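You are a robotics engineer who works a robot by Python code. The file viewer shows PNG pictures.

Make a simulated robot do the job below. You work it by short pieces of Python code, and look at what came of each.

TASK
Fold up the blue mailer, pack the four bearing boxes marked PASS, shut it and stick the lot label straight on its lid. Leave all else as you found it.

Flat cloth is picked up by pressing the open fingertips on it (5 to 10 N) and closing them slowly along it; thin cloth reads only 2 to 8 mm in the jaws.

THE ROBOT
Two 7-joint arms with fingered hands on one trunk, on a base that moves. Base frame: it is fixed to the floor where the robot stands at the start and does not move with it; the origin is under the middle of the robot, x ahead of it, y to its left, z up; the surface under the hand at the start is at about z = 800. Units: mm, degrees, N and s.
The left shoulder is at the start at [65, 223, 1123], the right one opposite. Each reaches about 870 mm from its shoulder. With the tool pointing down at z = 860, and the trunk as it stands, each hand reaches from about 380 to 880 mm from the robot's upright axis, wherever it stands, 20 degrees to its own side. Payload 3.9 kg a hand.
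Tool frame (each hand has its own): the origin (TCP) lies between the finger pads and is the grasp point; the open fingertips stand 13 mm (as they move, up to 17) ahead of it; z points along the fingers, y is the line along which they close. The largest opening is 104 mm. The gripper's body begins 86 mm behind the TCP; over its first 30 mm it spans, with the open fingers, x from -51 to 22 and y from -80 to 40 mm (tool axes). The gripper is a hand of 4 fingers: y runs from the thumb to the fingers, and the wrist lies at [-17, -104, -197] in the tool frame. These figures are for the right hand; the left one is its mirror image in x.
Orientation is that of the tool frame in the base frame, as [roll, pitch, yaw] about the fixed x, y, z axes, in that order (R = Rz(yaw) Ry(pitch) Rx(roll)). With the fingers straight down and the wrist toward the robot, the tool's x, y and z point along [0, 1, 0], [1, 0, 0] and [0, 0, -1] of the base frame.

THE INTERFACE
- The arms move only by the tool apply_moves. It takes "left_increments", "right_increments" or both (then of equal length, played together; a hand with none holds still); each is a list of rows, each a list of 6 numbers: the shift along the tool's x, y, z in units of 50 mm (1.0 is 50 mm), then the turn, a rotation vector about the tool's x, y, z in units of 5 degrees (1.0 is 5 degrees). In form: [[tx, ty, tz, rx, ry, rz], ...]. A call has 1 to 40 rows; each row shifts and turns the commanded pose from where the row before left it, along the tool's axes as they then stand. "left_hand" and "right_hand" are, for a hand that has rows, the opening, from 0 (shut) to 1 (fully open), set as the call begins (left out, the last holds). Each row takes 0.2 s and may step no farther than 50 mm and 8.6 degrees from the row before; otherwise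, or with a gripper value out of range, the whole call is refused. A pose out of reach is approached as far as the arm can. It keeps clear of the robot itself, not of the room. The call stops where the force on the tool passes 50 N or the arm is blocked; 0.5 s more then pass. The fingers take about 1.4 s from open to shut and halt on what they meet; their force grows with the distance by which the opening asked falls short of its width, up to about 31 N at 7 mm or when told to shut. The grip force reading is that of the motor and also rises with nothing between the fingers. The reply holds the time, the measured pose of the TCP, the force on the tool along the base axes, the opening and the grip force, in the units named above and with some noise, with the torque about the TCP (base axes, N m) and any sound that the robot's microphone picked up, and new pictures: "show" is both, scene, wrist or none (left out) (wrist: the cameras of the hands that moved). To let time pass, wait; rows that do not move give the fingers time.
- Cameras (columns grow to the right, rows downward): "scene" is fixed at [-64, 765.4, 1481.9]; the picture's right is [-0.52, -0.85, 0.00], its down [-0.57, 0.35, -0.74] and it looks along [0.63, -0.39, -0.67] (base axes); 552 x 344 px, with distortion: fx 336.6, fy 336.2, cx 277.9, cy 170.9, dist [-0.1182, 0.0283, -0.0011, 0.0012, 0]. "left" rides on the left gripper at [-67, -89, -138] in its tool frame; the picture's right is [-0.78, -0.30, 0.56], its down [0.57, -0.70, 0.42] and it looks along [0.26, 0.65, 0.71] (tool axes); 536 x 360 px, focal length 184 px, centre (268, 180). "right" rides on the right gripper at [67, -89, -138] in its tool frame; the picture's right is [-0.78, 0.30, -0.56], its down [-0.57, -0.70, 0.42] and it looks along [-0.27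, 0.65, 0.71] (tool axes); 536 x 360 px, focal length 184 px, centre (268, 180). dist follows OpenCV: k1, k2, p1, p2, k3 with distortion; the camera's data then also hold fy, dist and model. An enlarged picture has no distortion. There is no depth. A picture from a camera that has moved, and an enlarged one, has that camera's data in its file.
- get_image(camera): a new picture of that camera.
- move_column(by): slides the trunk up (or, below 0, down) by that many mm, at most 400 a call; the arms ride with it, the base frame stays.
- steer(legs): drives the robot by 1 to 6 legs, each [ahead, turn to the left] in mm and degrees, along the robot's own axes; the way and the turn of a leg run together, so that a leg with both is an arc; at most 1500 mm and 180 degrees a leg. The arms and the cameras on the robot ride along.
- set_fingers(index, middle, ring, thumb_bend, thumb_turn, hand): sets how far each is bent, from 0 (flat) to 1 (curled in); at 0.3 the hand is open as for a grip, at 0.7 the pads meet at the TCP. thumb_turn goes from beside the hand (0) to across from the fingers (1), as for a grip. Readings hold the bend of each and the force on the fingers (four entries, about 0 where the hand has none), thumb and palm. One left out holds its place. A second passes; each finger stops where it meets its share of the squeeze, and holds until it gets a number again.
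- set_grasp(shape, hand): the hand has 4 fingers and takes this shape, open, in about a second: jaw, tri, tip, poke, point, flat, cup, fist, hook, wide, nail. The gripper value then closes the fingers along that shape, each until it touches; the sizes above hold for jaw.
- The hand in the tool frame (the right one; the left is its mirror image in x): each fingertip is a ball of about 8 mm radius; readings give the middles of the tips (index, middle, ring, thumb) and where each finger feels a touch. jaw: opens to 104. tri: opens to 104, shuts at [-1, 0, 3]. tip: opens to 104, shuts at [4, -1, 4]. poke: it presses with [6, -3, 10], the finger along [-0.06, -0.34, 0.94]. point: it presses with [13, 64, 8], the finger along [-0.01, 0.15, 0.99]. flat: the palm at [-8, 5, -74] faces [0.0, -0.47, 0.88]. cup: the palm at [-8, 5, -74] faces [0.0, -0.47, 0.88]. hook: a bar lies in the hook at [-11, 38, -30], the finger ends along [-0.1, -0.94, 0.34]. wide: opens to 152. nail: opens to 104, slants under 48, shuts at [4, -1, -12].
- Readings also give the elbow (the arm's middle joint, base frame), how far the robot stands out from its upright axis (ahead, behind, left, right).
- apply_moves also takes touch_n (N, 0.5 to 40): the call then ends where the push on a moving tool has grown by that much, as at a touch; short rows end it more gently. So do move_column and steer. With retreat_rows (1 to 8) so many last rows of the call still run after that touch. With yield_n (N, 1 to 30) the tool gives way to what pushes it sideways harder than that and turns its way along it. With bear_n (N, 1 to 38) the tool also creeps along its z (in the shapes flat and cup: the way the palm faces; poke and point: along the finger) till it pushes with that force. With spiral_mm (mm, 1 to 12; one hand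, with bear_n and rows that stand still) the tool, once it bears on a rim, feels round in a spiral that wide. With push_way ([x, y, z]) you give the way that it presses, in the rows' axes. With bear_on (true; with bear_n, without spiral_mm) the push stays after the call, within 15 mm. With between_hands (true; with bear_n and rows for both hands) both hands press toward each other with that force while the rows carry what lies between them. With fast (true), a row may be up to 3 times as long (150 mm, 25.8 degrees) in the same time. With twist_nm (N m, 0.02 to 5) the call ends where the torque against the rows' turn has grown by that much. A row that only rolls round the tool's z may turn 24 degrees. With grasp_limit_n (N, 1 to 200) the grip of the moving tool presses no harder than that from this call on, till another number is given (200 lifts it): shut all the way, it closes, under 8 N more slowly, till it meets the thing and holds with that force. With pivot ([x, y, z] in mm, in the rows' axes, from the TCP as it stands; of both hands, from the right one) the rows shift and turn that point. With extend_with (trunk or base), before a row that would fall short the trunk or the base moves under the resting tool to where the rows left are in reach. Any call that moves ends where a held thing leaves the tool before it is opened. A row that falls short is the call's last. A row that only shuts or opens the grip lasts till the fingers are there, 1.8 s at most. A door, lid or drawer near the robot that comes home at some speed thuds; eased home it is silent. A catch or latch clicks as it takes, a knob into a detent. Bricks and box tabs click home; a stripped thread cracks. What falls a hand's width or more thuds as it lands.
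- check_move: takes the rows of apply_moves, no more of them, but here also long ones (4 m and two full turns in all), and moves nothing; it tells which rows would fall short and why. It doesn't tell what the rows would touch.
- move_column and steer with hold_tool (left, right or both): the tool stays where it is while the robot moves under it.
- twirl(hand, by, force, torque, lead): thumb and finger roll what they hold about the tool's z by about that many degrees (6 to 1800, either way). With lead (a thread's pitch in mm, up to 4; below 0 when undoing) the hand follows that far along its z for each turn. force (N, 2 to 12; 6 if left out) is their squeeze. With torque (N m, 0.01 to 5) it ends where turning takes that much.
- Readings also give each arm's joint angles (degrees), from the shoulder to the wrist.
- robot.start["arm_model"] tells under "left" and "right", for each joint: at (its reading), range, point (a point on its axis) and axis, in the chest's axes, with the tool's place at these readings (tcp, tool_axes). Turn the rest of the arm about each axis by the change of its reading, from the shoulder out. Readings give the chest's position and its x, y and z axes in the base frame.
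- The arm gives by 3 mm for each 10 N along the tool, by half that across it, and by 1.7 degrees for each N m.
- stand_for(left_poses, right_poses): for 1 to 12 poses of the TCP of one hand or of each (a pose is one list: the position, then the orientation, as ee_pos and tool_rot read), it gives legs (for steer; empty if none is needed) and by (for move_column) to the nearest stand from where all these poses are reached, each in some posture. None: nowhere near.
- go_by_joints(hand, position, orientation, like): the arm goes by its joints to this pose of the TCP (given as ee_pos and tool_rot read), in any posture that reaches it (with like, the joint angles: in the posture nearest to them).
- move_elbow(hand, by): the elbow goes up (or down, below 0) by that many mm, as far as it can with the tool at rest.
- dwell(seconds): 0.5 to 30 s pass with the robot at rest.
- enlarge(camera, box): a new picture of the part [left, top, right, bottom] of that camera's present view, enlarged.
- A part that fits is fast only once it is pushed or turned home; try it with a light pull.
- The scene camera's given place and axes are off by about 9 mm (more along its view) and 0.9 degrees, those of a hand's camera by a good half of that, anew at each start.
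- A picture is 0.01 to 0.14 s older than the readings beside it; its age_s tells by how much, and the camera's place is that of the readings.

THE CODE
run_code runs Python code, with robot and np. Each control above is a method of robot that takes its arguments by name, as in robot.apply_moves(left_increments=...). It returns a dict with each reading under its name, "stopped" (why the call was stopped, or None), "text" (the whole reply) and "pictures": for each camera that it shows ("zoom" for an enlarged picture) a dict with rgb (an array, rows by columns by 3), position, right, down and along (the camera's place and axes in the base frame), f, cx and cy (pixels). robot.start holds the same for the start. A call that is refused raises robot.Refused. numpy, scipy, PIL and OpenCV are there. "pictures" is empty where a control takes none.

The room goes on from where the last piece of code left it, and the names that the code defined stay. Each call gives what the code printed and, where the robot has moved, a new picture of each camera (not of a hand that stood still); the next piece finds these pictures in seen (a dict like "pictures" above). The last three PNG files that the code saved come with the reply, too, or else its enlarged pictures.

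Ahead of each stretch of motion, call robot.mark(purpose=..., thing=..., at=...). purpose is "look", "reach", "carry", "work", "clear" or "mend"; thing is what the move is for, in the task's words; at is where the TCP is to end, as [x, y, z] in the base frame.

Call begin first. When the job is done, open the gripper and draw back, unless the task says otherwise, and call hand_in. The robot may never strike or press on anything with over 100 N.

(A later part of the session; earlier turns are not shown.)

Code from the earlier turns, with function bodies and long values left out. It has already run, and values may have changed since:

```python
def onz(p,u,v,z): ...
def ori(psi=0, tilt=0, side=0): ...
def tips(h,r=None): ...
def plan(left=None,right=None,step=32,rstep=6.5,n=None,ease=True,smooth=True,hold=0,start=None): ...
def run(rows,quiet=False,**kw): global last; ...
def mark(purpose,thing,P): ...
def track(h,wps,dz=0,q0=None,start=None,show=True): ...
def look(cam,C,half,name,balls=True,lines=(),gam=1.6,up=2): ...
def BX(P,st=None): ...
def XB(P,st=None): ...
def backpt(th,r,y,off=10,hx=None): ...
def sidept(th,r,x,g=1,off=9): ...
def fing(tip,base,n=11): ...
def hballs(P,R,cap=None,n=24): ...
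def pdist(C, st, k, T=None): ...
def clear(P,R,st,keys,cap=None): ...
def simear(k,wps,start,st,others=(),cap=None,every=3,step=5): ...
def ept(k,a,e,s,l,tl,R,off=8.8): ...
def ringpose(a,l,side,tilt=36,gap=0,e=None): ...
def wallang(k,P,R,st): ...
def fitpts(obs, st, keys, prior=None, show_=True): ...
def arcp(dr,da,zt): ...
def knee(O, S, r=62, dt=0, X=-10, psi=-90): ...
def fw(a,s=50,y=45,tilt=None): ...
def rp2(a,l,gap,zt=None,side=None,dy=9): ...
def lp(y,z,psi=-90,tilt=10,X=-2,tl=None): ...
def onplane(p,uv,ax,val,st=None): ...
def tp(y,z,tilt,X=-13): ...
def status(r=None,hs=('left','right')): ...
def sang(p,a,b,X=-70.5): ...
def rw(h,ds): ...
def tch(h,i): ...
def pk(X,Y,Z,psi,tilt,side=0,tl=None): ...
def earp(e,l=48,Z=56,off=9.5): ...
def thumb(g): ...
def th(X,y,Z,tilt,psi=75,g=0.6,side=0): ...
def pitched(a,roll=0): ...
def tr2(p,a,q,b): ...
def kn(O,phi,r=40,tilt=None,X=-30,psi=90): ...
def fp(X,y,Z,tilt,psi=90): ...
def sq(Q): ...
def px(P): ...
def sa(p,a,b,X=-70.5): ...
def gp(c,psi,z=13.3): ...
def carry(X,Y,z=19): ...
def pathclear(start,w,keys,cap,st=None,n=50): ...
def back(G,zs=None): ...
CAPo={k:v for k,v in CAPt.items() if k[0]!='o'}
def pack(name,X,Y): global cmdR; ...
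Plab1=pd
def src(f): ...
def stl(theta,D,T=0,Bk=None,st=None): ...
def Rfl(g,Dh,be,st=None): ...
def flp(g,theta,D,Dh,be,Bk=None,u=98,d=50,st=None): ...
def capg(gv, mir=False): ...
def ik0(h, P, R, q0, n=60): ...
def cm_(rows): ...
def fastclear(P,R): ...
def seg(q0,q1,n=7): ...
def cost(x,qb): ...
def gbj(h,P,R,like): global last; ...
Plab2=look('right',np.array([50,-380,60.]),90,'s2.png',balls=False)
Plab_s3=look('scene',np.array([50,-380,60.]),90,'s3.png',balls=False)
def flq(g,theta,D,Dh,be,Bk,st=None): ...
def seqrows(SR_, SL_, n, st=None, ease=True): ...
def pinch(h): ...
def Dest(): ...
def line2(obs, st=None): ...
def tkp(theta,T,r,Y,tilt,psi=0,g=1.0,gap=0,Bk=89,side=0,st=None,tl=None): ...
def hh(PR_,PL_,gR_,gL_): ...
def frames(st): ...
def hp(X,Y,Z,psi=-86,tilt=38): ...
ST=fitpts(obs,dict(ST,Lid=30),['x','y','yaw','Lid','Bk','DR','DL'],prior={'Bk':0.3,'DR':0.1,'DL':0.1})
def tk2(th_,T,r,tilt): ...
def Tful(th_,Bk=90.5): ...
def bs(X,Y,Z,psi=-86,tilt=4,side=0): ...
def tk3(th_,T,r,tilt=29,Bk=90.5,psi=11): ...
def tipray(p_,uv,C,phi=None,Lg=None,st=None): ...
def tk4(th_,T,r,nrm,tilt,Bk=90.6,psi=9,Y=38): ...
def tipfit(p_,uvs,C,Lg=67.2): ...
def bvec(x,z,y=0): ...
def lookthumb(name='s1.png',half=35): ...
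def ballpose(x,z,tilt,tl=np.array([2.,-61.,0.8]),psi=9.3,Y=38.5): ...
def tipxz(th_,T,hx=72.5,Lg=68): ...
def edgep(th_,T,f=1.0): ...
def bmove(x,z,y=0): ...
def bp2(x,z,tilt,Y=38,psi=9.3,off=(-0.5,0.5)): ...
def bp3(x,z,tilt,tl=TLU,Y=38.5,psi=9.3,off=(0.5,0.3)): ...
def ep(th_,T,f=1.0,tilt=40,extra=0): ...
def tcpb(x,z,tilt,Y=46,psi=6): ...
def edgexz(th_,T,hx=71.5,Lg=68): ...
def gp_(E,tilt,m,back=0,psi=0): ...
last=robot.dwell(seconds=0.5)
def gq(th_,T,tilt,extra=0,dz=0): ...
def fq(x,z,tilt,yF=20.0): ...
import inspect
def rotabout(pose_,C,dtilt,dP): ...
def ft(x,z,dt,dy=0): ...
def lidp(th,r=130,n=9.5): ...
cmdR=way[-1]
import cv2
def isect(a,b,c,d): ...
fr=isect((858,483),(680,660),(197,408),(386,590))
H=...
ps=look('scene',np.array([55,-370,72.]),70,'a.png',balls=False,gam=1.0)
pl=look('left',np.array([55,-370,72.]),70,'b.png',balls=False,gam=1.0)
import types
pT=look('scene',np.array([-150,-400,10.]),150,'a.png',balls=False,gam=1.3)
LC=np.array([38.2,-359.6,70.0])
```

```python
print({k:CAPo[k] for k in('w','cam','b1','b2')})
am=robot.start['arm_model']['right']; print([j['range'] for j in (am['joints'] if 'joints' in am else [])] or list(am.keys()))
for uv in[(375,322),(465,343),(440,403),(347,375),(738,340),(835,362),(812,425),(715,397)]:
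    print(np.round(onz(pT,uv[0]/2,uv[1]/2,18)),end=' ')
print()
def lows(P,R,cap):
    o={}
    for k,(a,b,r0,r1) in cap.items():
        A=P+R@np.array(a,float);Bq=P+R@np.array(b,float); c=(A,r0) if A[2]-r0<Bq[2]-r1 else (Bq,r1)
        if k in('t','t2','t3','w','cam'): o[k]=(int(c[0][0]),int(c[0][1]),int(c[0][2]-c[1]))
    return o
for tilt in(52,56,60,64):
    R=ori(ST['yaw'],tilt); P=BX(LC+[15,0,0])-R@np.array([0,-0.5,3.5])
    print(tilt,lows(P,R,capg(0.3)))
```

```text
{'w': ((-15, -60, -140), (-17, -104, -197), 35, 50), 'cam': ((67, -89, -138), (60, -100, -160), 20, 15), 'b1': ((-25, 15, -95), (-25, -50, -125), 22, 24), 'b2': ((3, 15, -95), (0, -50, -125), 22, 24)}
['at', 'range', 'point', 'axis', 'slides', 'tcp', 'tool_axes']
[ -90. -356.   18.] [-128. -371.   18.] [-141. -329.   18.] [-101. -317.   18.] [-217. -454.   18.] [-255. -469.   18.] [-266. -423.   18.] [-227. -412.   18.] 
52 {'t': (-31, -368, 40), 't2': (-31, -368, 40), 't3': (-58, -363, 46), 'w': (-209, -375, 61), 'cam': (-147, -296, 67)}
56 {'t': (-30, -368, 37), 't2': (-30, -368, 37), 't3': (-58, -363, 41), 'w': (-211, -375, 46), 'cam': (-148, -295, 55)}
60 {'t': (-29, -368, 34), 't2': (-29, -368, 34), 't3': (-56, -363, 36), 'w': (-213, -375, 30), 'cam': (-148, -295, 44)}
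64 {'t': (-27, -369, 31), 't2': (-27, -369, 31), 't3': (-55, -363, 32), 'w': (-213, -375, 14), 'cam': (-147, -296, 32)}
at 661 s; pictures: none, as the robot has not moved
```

```python
ST.update(stl(-1,88,T=90,Bk=89.5))
print(list(frames(ST).keys()))
Rg=ori(ST['yaw'],58); PM=np.array([0,-0.5,3.5])
def lg(x,y,z,R=Rg): return (BX([x,y,z])-R@PM,R)
way=[(cmdR[0]+bvec(-6,18,-4),ori(ST['yaw'],47)),lg(-88,-90,108,ori(ST['yaw'],51)),lg(-62,-230,98,ori(ST['yaw'],55)),lg(-18,-342,76),lg(10,-359.6,71)]
print(pathclear(cmdR,way,list(frames(ST).keys()),capg(0.3)))
track('right',way,start=cmdR)
rows=plan(right=way,start={'right':cmdR},step=34)
print(len(rows['right_increments']),cm_(rows))
```

```text
['base', 'F', 'Bk', 'Lid', 'Tk', 'eFL', 'eBL', 'DL', 'OL', 'SL', 'IL', 'eFR', 'eBR', 'DR', 'OR', 'SR', 'IR']
{'base': (52.5, 't0', 0), 'F': (11.1, 'i0', 0), 'Bk': (129.2, 'i0', 0), 'Lid': (10.2, 'i0', 0), 'Tk': (10.8, 'i0', 0), 'eFL': (85.5, 'i0', 0), 'eBL': (110.2, 'i0', 0), 'DL': (77.2, 'i0', 0), 'OL': (87.9, 'i0', 0), 'SL': (81.4, 'i0', 0), 'IL': (81.4, 'i0', 0), 'eFR': (22.7, 't0', 17), 'eBR': (91.5, 'i0', 19), 'DR': (35.9, 't0', 16), 'OR': (20.7, 't0', 17), 'SR': (24.2, 't0', 17), 'IR': (24.9, 't0', 16)}
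right end q [-7, 74, -41, 96, -87, -53, 157] worst margin 15 err 0.0 elbow [-490. -492.  308.]
14 every row is in reach
at 661 s; pictures: scene
```

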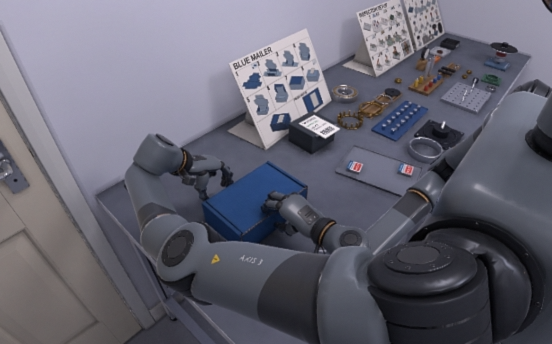

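```python
mark('reach','lot label',way[-1][0])
run(rows); cmdR=way[-1]
print([np.round(XB(t),1).tolist() for t in tips('right')])
p1=look('scene',BX([-20,0,60]),130,'a.png',balls=False)
p2=look('right',BX(LC+[15,0,0]),70,'b.png',balls=True,gam=1.1)
p3=look('left',BX(LC+[0,0,0]),60,'c.png',balls=True,gam=1.1)
```

```text
t 664.2 stopped: None []
  right [ -32.3 -371.    72.6] [-4.2 57.8 -0.2] F [-0.4 -1.2  0.5] gap 31.7 ff [0.0, 0.0, 0.0, 0.0, 0.0, 0.1] q [15, 82, -72, 98, -76, -66, 159]
    tips [[-15.0, -363.1, 90.9], [-17.3, -383.1, 89.6], [-83.6, -396.9, 95.3], [-43.4, -370.1, 50.3]]
[[24.5, -349.8, 90.9], [23.7, -369.9, 89.6], [-41.5, -388.5, 95.3], [-3.4, -358.8, 50.3]]
at 664 s; pictures: scene, right, a.png, b.png, c.png
```

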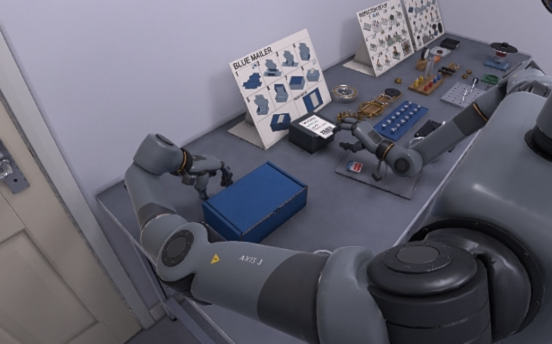

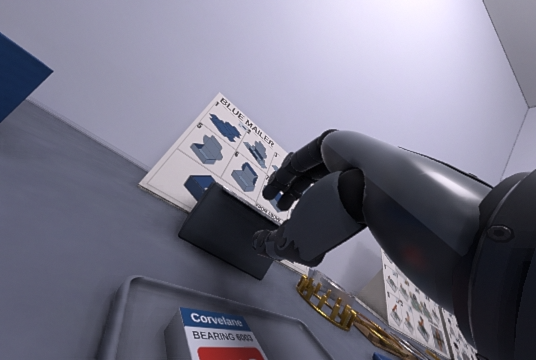

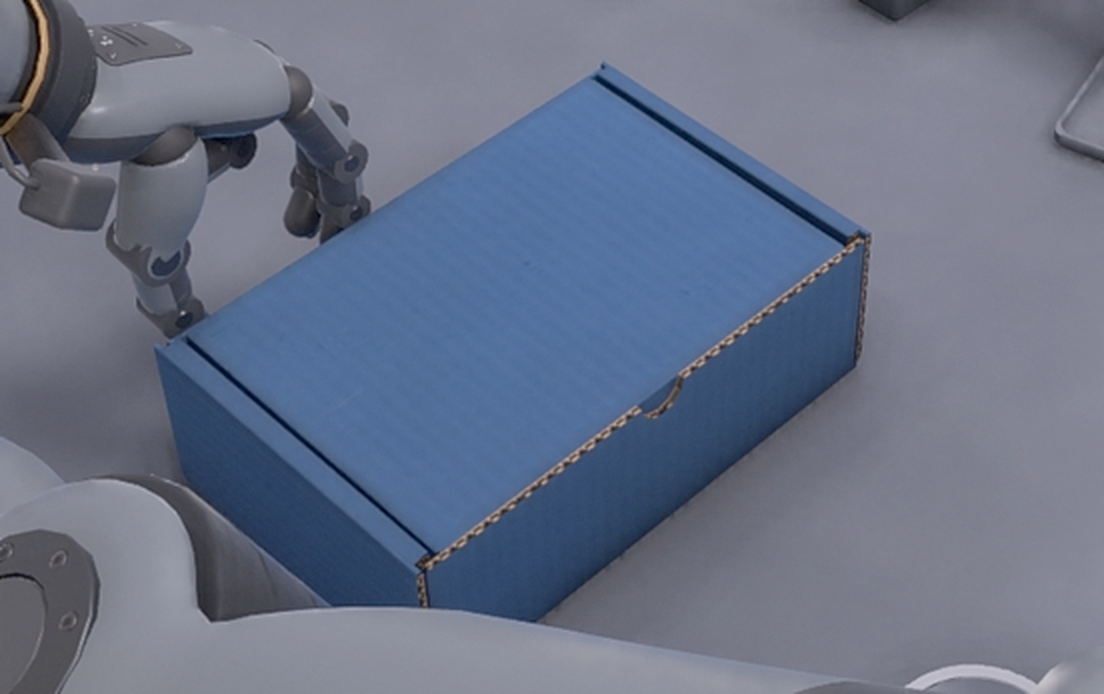

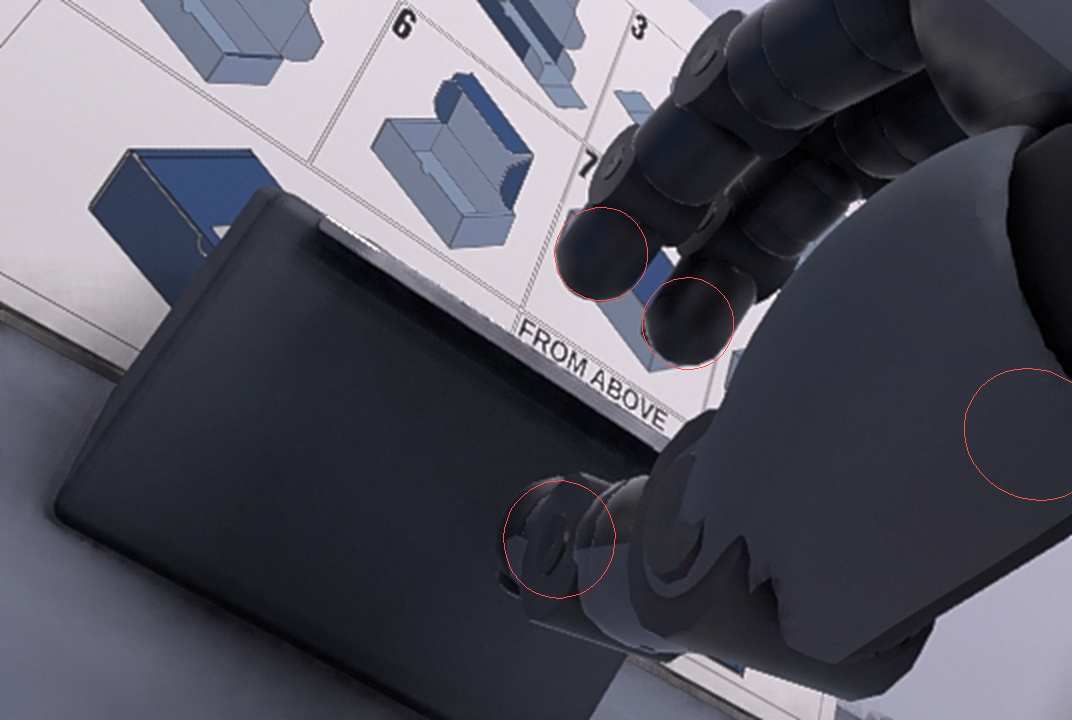

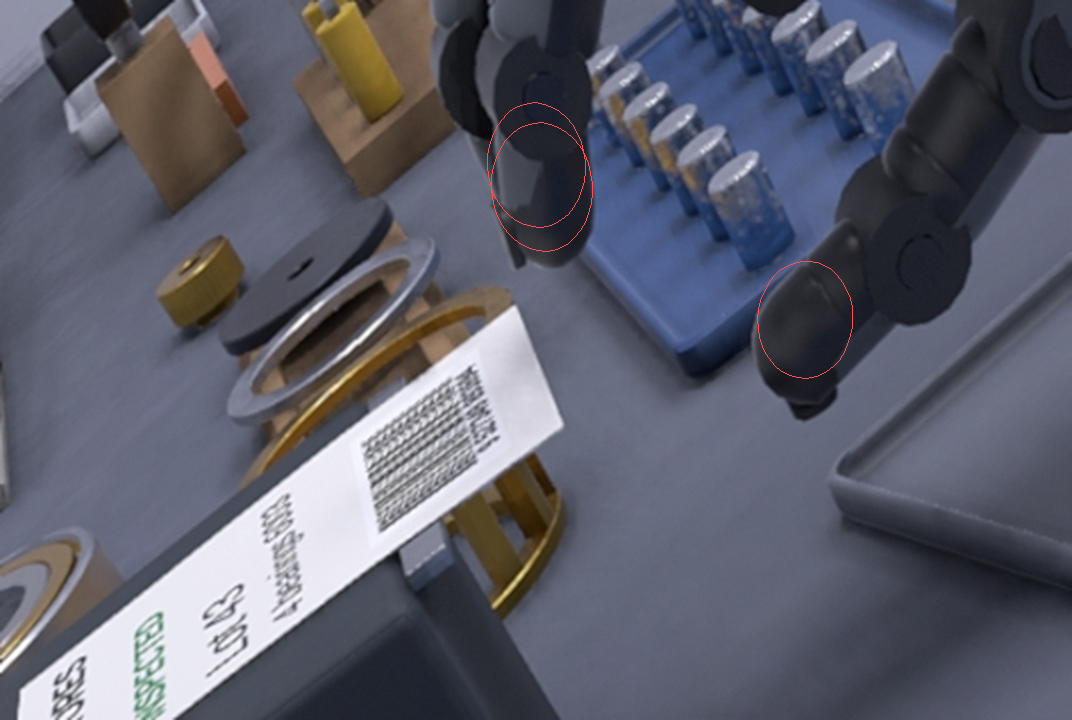

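```python
print(np.round(XB(p2['position']),1))
pz=look('right',BX(LC+[10,25,0]),28,'a.png',balls=False,gam=1.4)
for uv in[(385,243),(440,283),(520,338),(600,392),(665,438)]:
    print(np.round(onplane(p2,uv,0,38),1),end=' ')
print(); print(np.round(onplane(p2,(322,212),0,67),1),np.round(onplane(p2,(318,228),0,67),1))
for uv in[(563,425),(515,306)]: print(np.round(onplane(p3,uv,2,70),1))
```

```text
[-153.9 -292.3   68.4]
[  38.  -319.9   72.3] [  38.  -332.    71.8] [  38.  -349.8   71.5] [  38.  -368.5   71.4] [  38.  -384.5   71. ] 
[  67.  -310.4   71.1] [  67.  -311.6   68.1]
[  38.1 -321.4   70. ]
[  37.8 -394.6   70. ]
at 664 s; pictures: a.png
```

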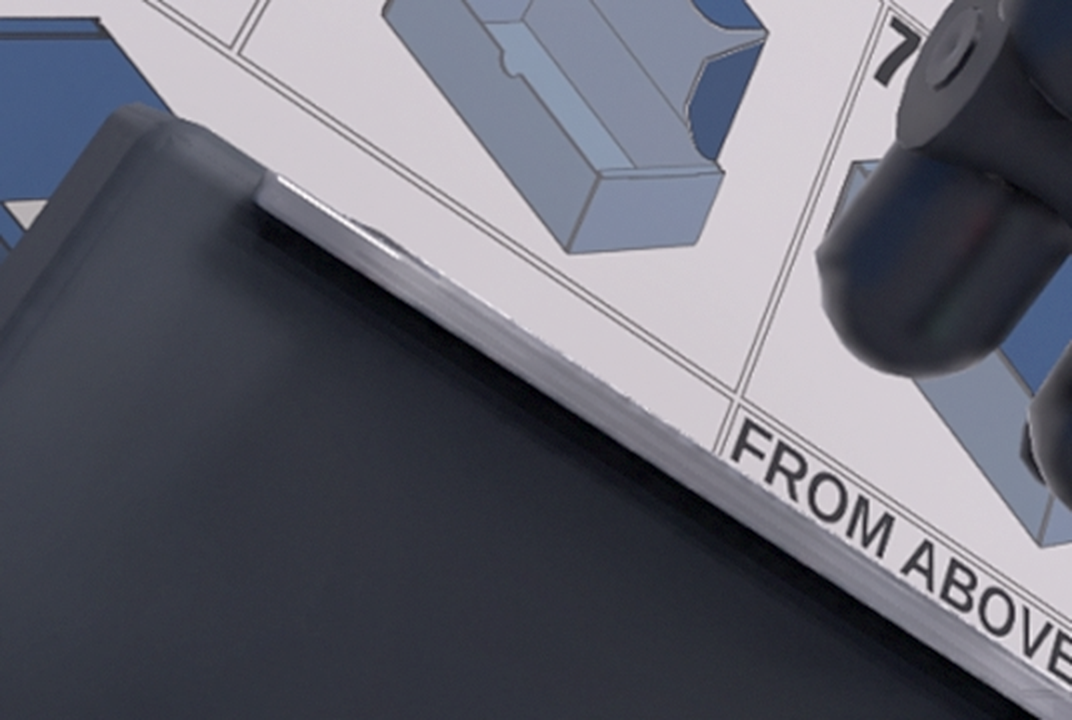

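```python
g=lg(54.5,-359.3,71.4)
mark('reach','lot label',g[0])
rows=plan(right=[g],start={'right':cmdR},n=4)
run(rows); cmdR=g
print([np.round(XB(t),1).tolist() for t in tips('right')])
p3=look('left',BX(LC+[15,0,0]),50,'c.png',balls=True,gam=1.1)
p1=look('scene',BX(LC+[30,0,0]),70,'a.png',balls=False,gam=1.1)
```

```text
t 665.5 stopped: None []
  right [  12.7 -372.5   71.9] [-4.1 58.   0.2] F [-0.2 -0.5  0.2] gap 31.7 ff [0.1, 0.0, 0.0, 0.1, 0.0, 0.0] q [19, 78, -70, 91, -75, -60, 160]
    tips [[29.9, -364.7, 90.3], [27.7, -384.7, 88.8], [-38.7, -398.7, 94.2], [1.6, -371.4, 49.6]]
[[69.4, -348.1, 90.3], [68.6, -368.2, 88.8], [3.4, -386.9, 94.2], [41.7, -356.8, 49.6]]
at 666 s; pictures: scene, right, c.png, a.png
```

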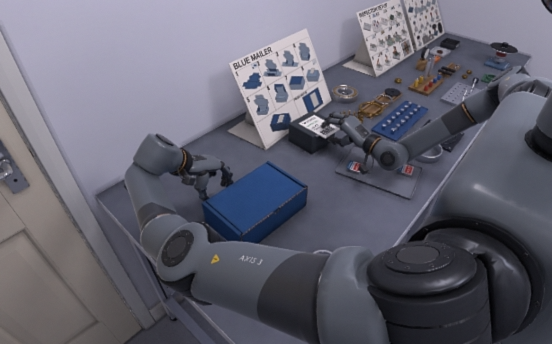

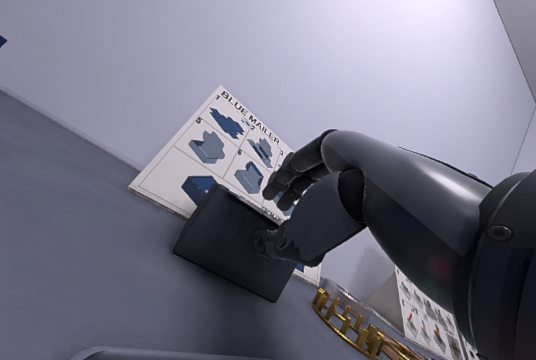

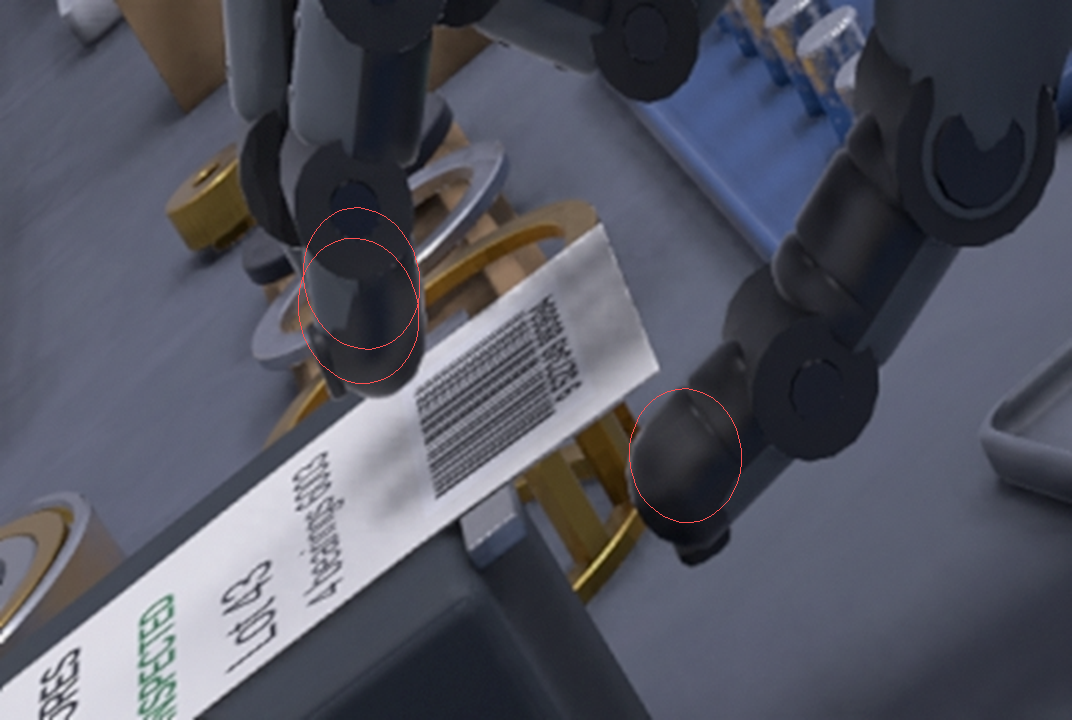

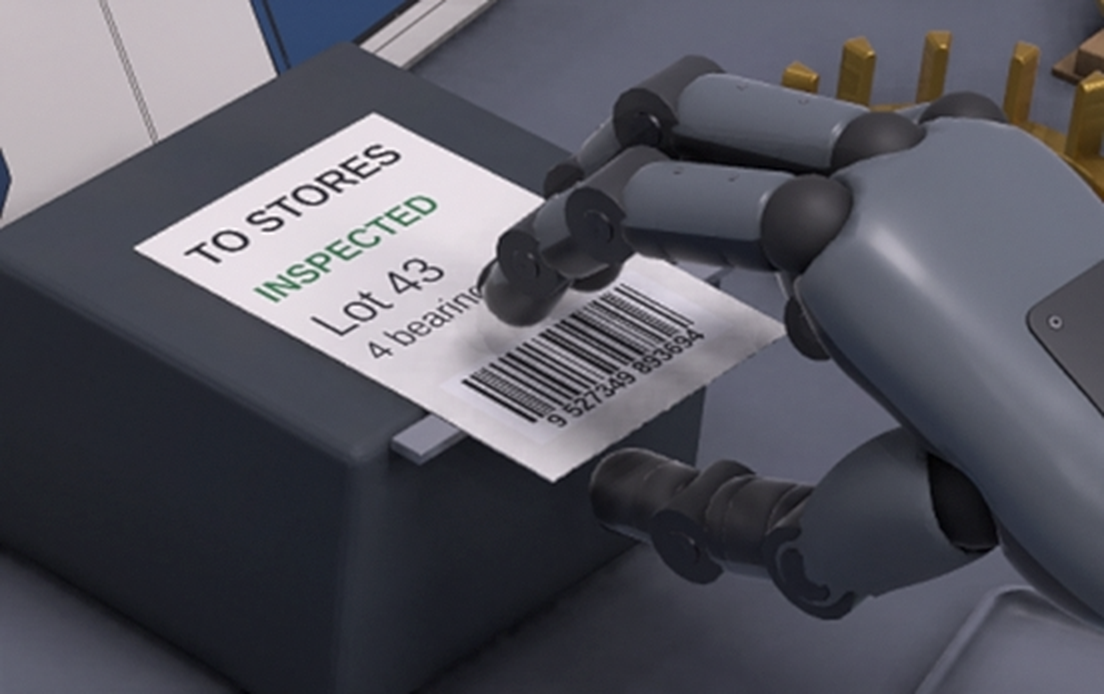

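```python
g=lg(54.5,-359.3,72.6)
mark('reach','lot label',g[0])
rows=plan(right=[g],start={'right':cmdR},n=1,hold=4)
run(rows,right_hand=0.0); cmdR=g
print([np.round(XB(t),1).tolist() for t in tips('right')], last['right_fingertips'],last['right_touch'],last['right_bend'],last['right_grip_force'])
p3=look('left',BX(LC+[40,0,0]),70,'c.png',balls=False,gam=1.1)
p1=look('scene',BX(LC+[40,0,0]),70,'a.png',balls=False,gam=1.1)
p2=look('right',BX(LC+[15,10,0]),40,'b.png',balls=False,gam=1.6)
```

```text
t 667.0 stopped: None []
  right [  10.9 -372.2   75.3] [-4.2 58.2  0.1] F [-2.2  0.5  0.8] gap 0.1 ff [2.0, 0.7, 0.0, 0.0, 0.7, 0.1] q [19, 78, -70, 92, -75, -61, 160]
    tips [[20.0, -365.9, 79.5], [17.8, -383.6, 81.0], [-40.6, -398.2, 97.5], [7.8, -372.0, 65.1]]
[[59.6, -350.0, 79.5], [58.6, -367.8, 81.0], [1.5, -386.6, 97.5], [47.9, -357.0, 65.1]] [[6.9, 8.1, 5.1], [-10.9, 8.9, 3.5], [-29.7, -7.1, -53.8], [-0.1, -10.3, 2.7]] [[8.3, 3.0, 8.1], [-10.3, 2.6, 7.1], None, [1.2, -8.1, -12.5]] [0.67, 0.69, 0.95, 0.7, 1.0] 22.1
at 667 s; pictures: scene, right, c.png, a.png, b.png
```

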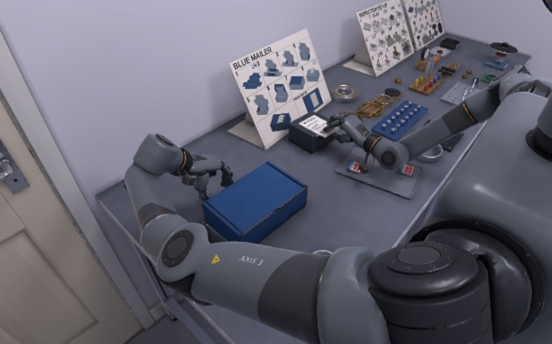

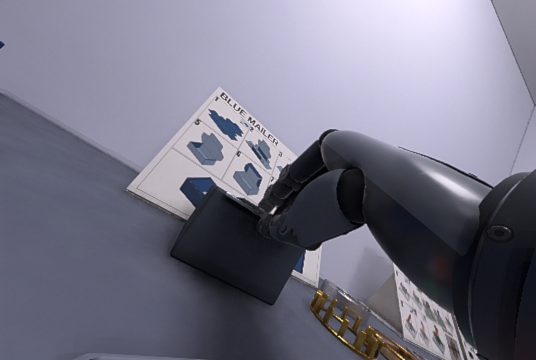

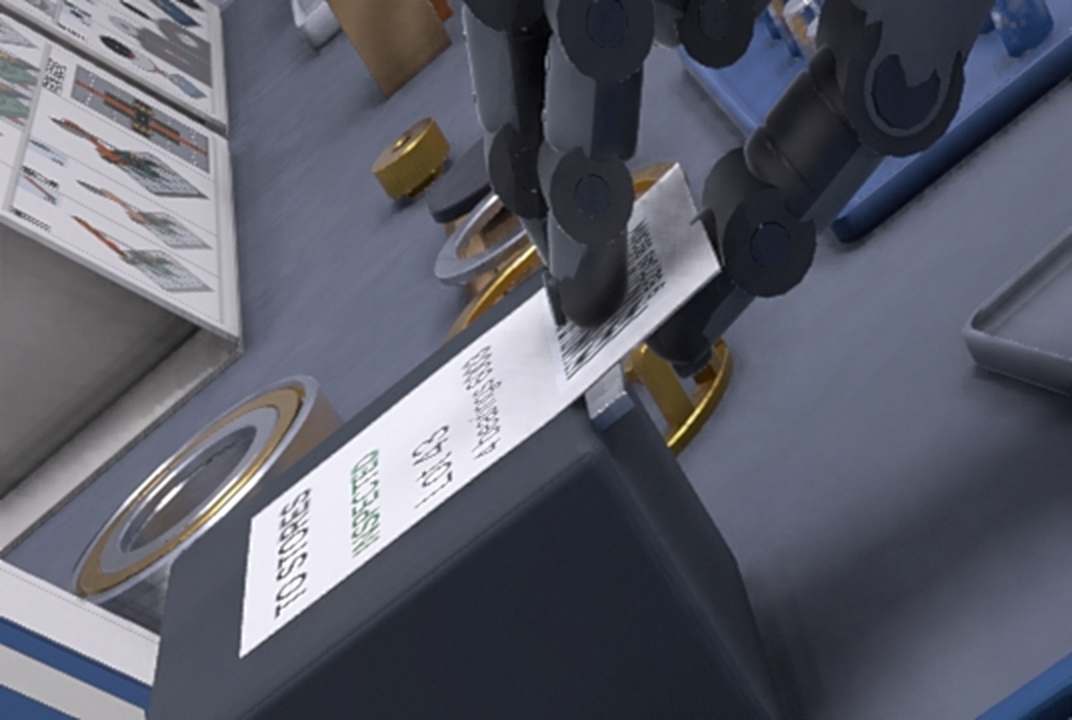

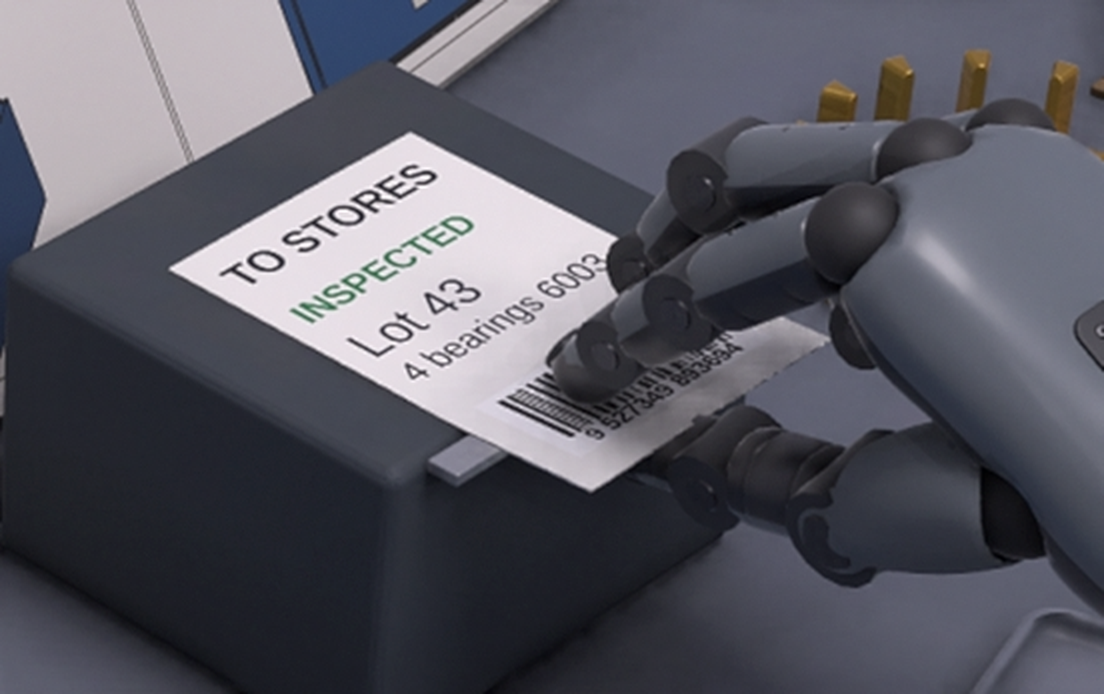

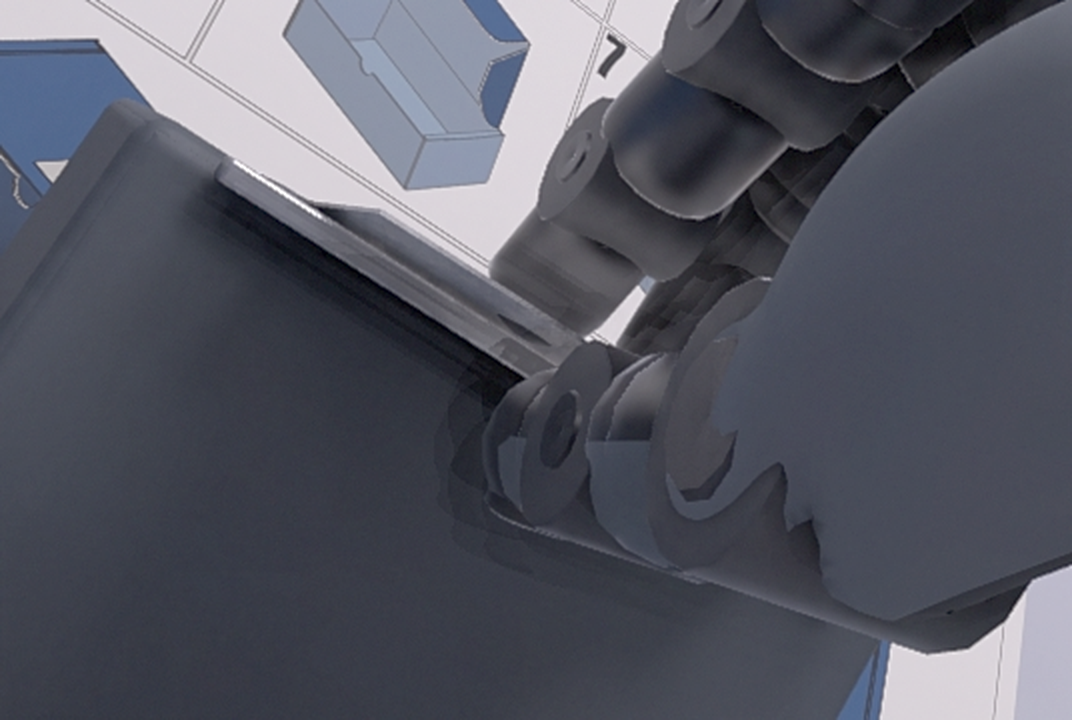

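```python
last=robot.dwell(seconds=0.5); status(hs=['right'])
print([np.round(XB(t),1).tolist() for t in tips('right')], last['right_fingertips'],last['right_touch'],last['right_bend'],last['right_grip_force'])
p3=look('left',BX(LC+[15,0,0]),35,'c.png',balls=False,gam=1.3)
```

```text
t 667.6 stopped: None []
  right [  15.  -372.6   79. ] [-4.1 58.6  0.1] F [ 0.8 -0.2  7.1] gap 0.1 ff [17.8, 15.9, 0.1, 0.0, 25.2, 0.0] q [19, 78, -70, 92, -75, -61, 160]
    tips [[21.8, -366.2, 82.1], [20.6, -384.6, 82.5], [-40.2, -397.8, 103.1], [12.9, -372.6, 73.7]]
[[61.4, -350.2, 82.1], [61.6, -368.6, 82.5], [1.9, -386.2, 103.1], [53.0, -357.2, 73.7]] [[6.9, 6.0, 3.8], [-11.5, 6.4, 3.7], [-29.0, -7.1, -58.0], [-0.1, -5.6, 1.0]] [[8.3, 2.5, 5.5], [-12.1, 2.0, 5.5], None, [0.1, -0.4, -0.1]] [0.7, 0.7, 0.98, 0.7, 1.0] 31.2
at 668 s; pictures: scene, right, c.png
```

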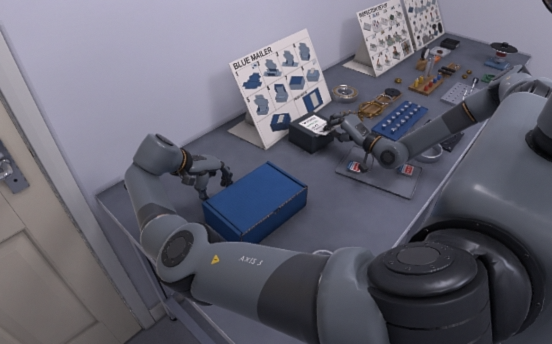

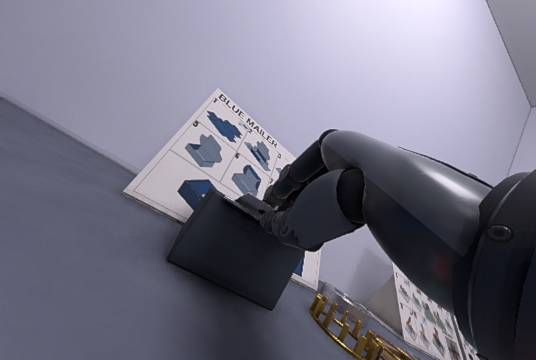

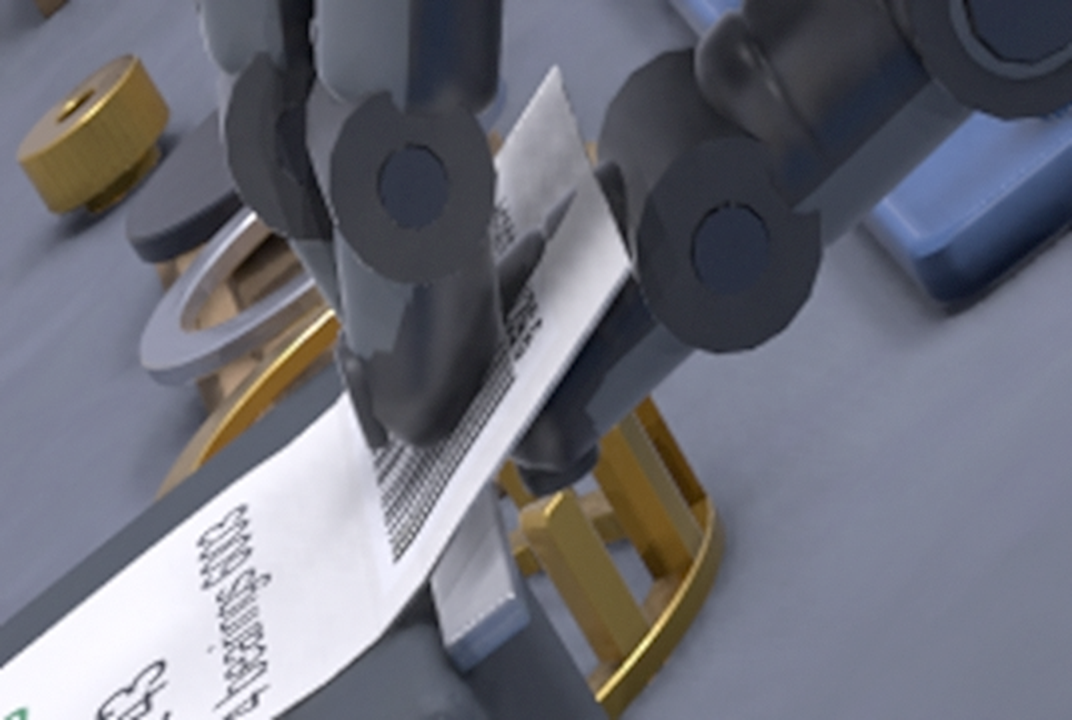

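```python
way=[lg(53,-359.3,84),lg(44,-359.3,98),lg(28,-359.3,112)]
mark('carry','lot label',way[-1][0])
rows=plan(right=way,start={'right':cmdR},n=6,hold=0)
run(rows,grasp_limit_n=12,touch_n=15)
if last['stopped'] is None: cmdR=way[-1]
print([np.round(XB(t),1).tolist() for t in tips('right')], last['right_fingertips'],last['right_touch'],last['right_bend'],last['right_grip_force'])
p3=look('left',BX(LC+[40,0,20]),80,'c.png',balls=False,gam=1.1)
p1=look('scene',BX(LC+[40,0,20]),80,'a.png',balls=False,gam=1.1)
```

```text
t 669.9 stopped: None []
  right [ -13.5 -371.3  113.9] [-4.  58.   0.2] F [0.3 0.3 0.3] gap 0.1 ff [6.3, 4.1, 0.0, 0.1, 10.8, 0.0] q [16, 87, -68, 103, -72, -62, 158]
    tips [[-6.9, -364.0, 116.2], [-8.6, -382.5, 116.4], [-73.1, -398.1, 143.7], [-15.1, -372.0, 107.0]]
[[32.7, -350.0, 116.2], [32.3, -368.6, 116.4], [-30.9, -388.9, 143.7], [25.0, -358.6, 107.0]] [[7.8, 5.2, 4.0], [-10.8, 5.2, 3.5], [-30.8, -5.1, -64.6], [-0.8, -6.6, 2.3]] [[6.8, -0.3, 3.4], [-11.1, -1.5, 2.8], None, [0.1, -1.1, 1.9]] [0.71, 0.71, 1.0, 0.69, 1.0] 12.2
at 670 s; pictures: scene, right, c.png, a.png
```

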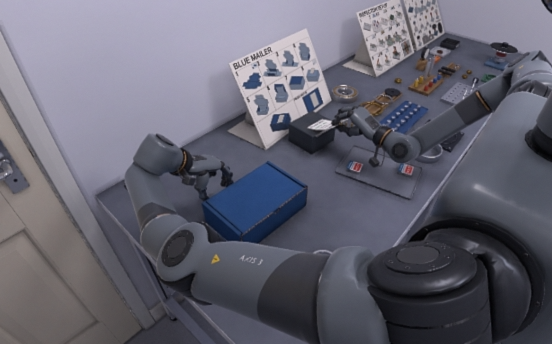

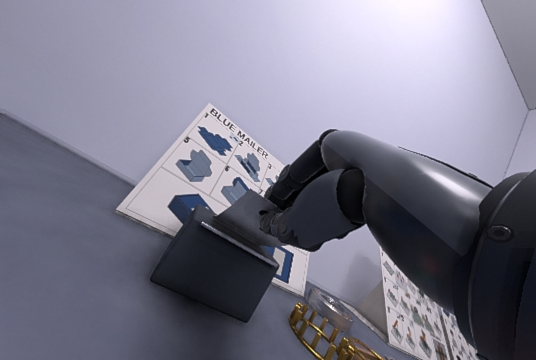

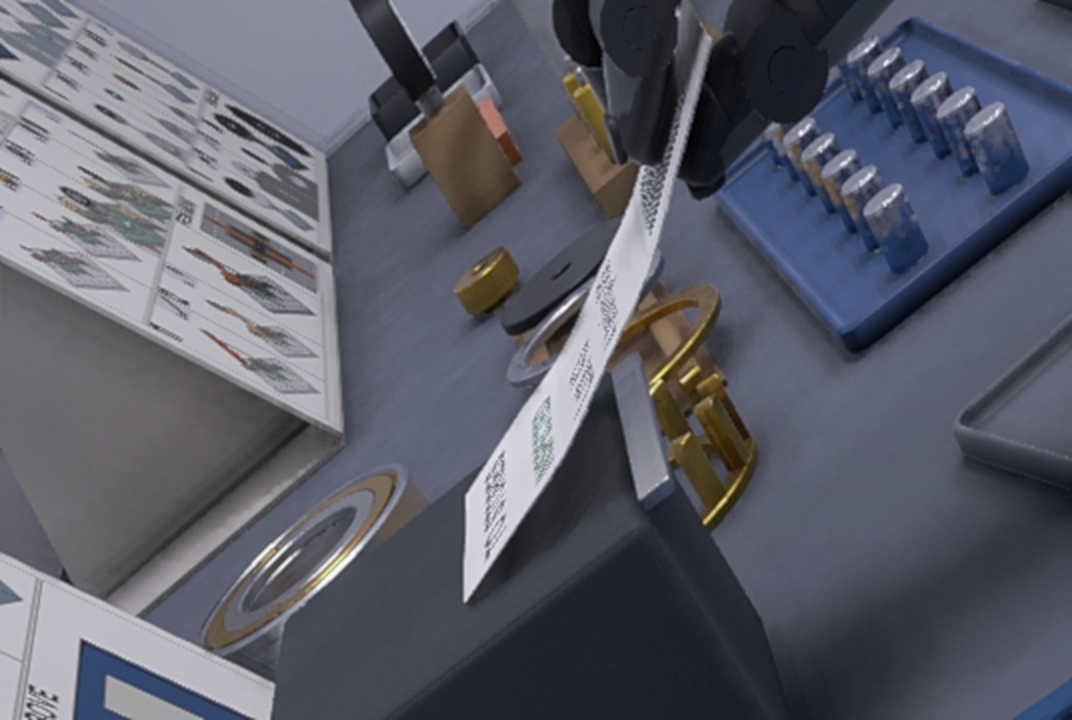

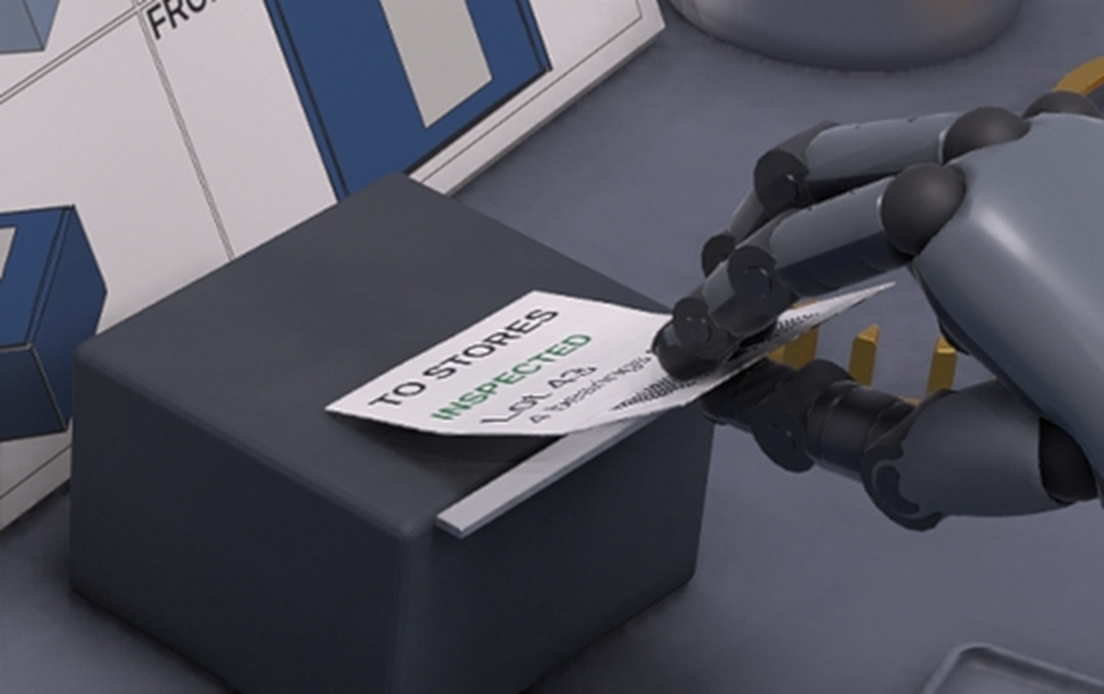

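```python
R64=ori(ST['yaw'],64)
way=[lg(14,-356,140,ori(ST['yaw'],61)),lg(-8,-290,165,R64),lg(-24,-120,166,R64),lg(-24,-20,155,R64)]
mark('carry','lot label',way[-1][0])
rows=plan(right=way,start={'right':cmdR},step=30)
print(len(rows['right_increments']),cm_(rows))
run(rows); cmdR=way[-1]
print([np.round(XB(t),1).tolist() for t in tips('right')])
p1=look('scene',BX([0,-10,95]),115,'a.png',balls=False,gam=1.2)
p3=look('left',BX([10,-20,105]),90,'c.png',balls=False,gam=1.2)
p2=look('right',BX([10,-20,105]),90,'b.png',balls=False,gam=1.4)
```

```text
14 every row is in reach
t 673.3 stopped: None []
  right [-40.  -30.4 156.2] [-4.1 63.7  0. ] F [ 0.4  0.3 -0.5] gap 0.5 ff [5.6, 3.5, 0.0, 0.0, 9.9, 0.0] q [26, 37, -76, 106, -68, -84, 105]
    tips [[-33.5, -23.1, 159.1], [-35.3, -41.6, 159.3], [-102.2, -56.8, 180.2], [-40.9, -31.2, 149.2]]
[[-18.9, -12.0, 159.1], [-19.3, -30.6, 159.3], [-84.9, -50.7, 180.2], [-25.6, -20.6, 149.2]]
at 673 s; pictures: scene, right, a.png, c.png, b.png
```

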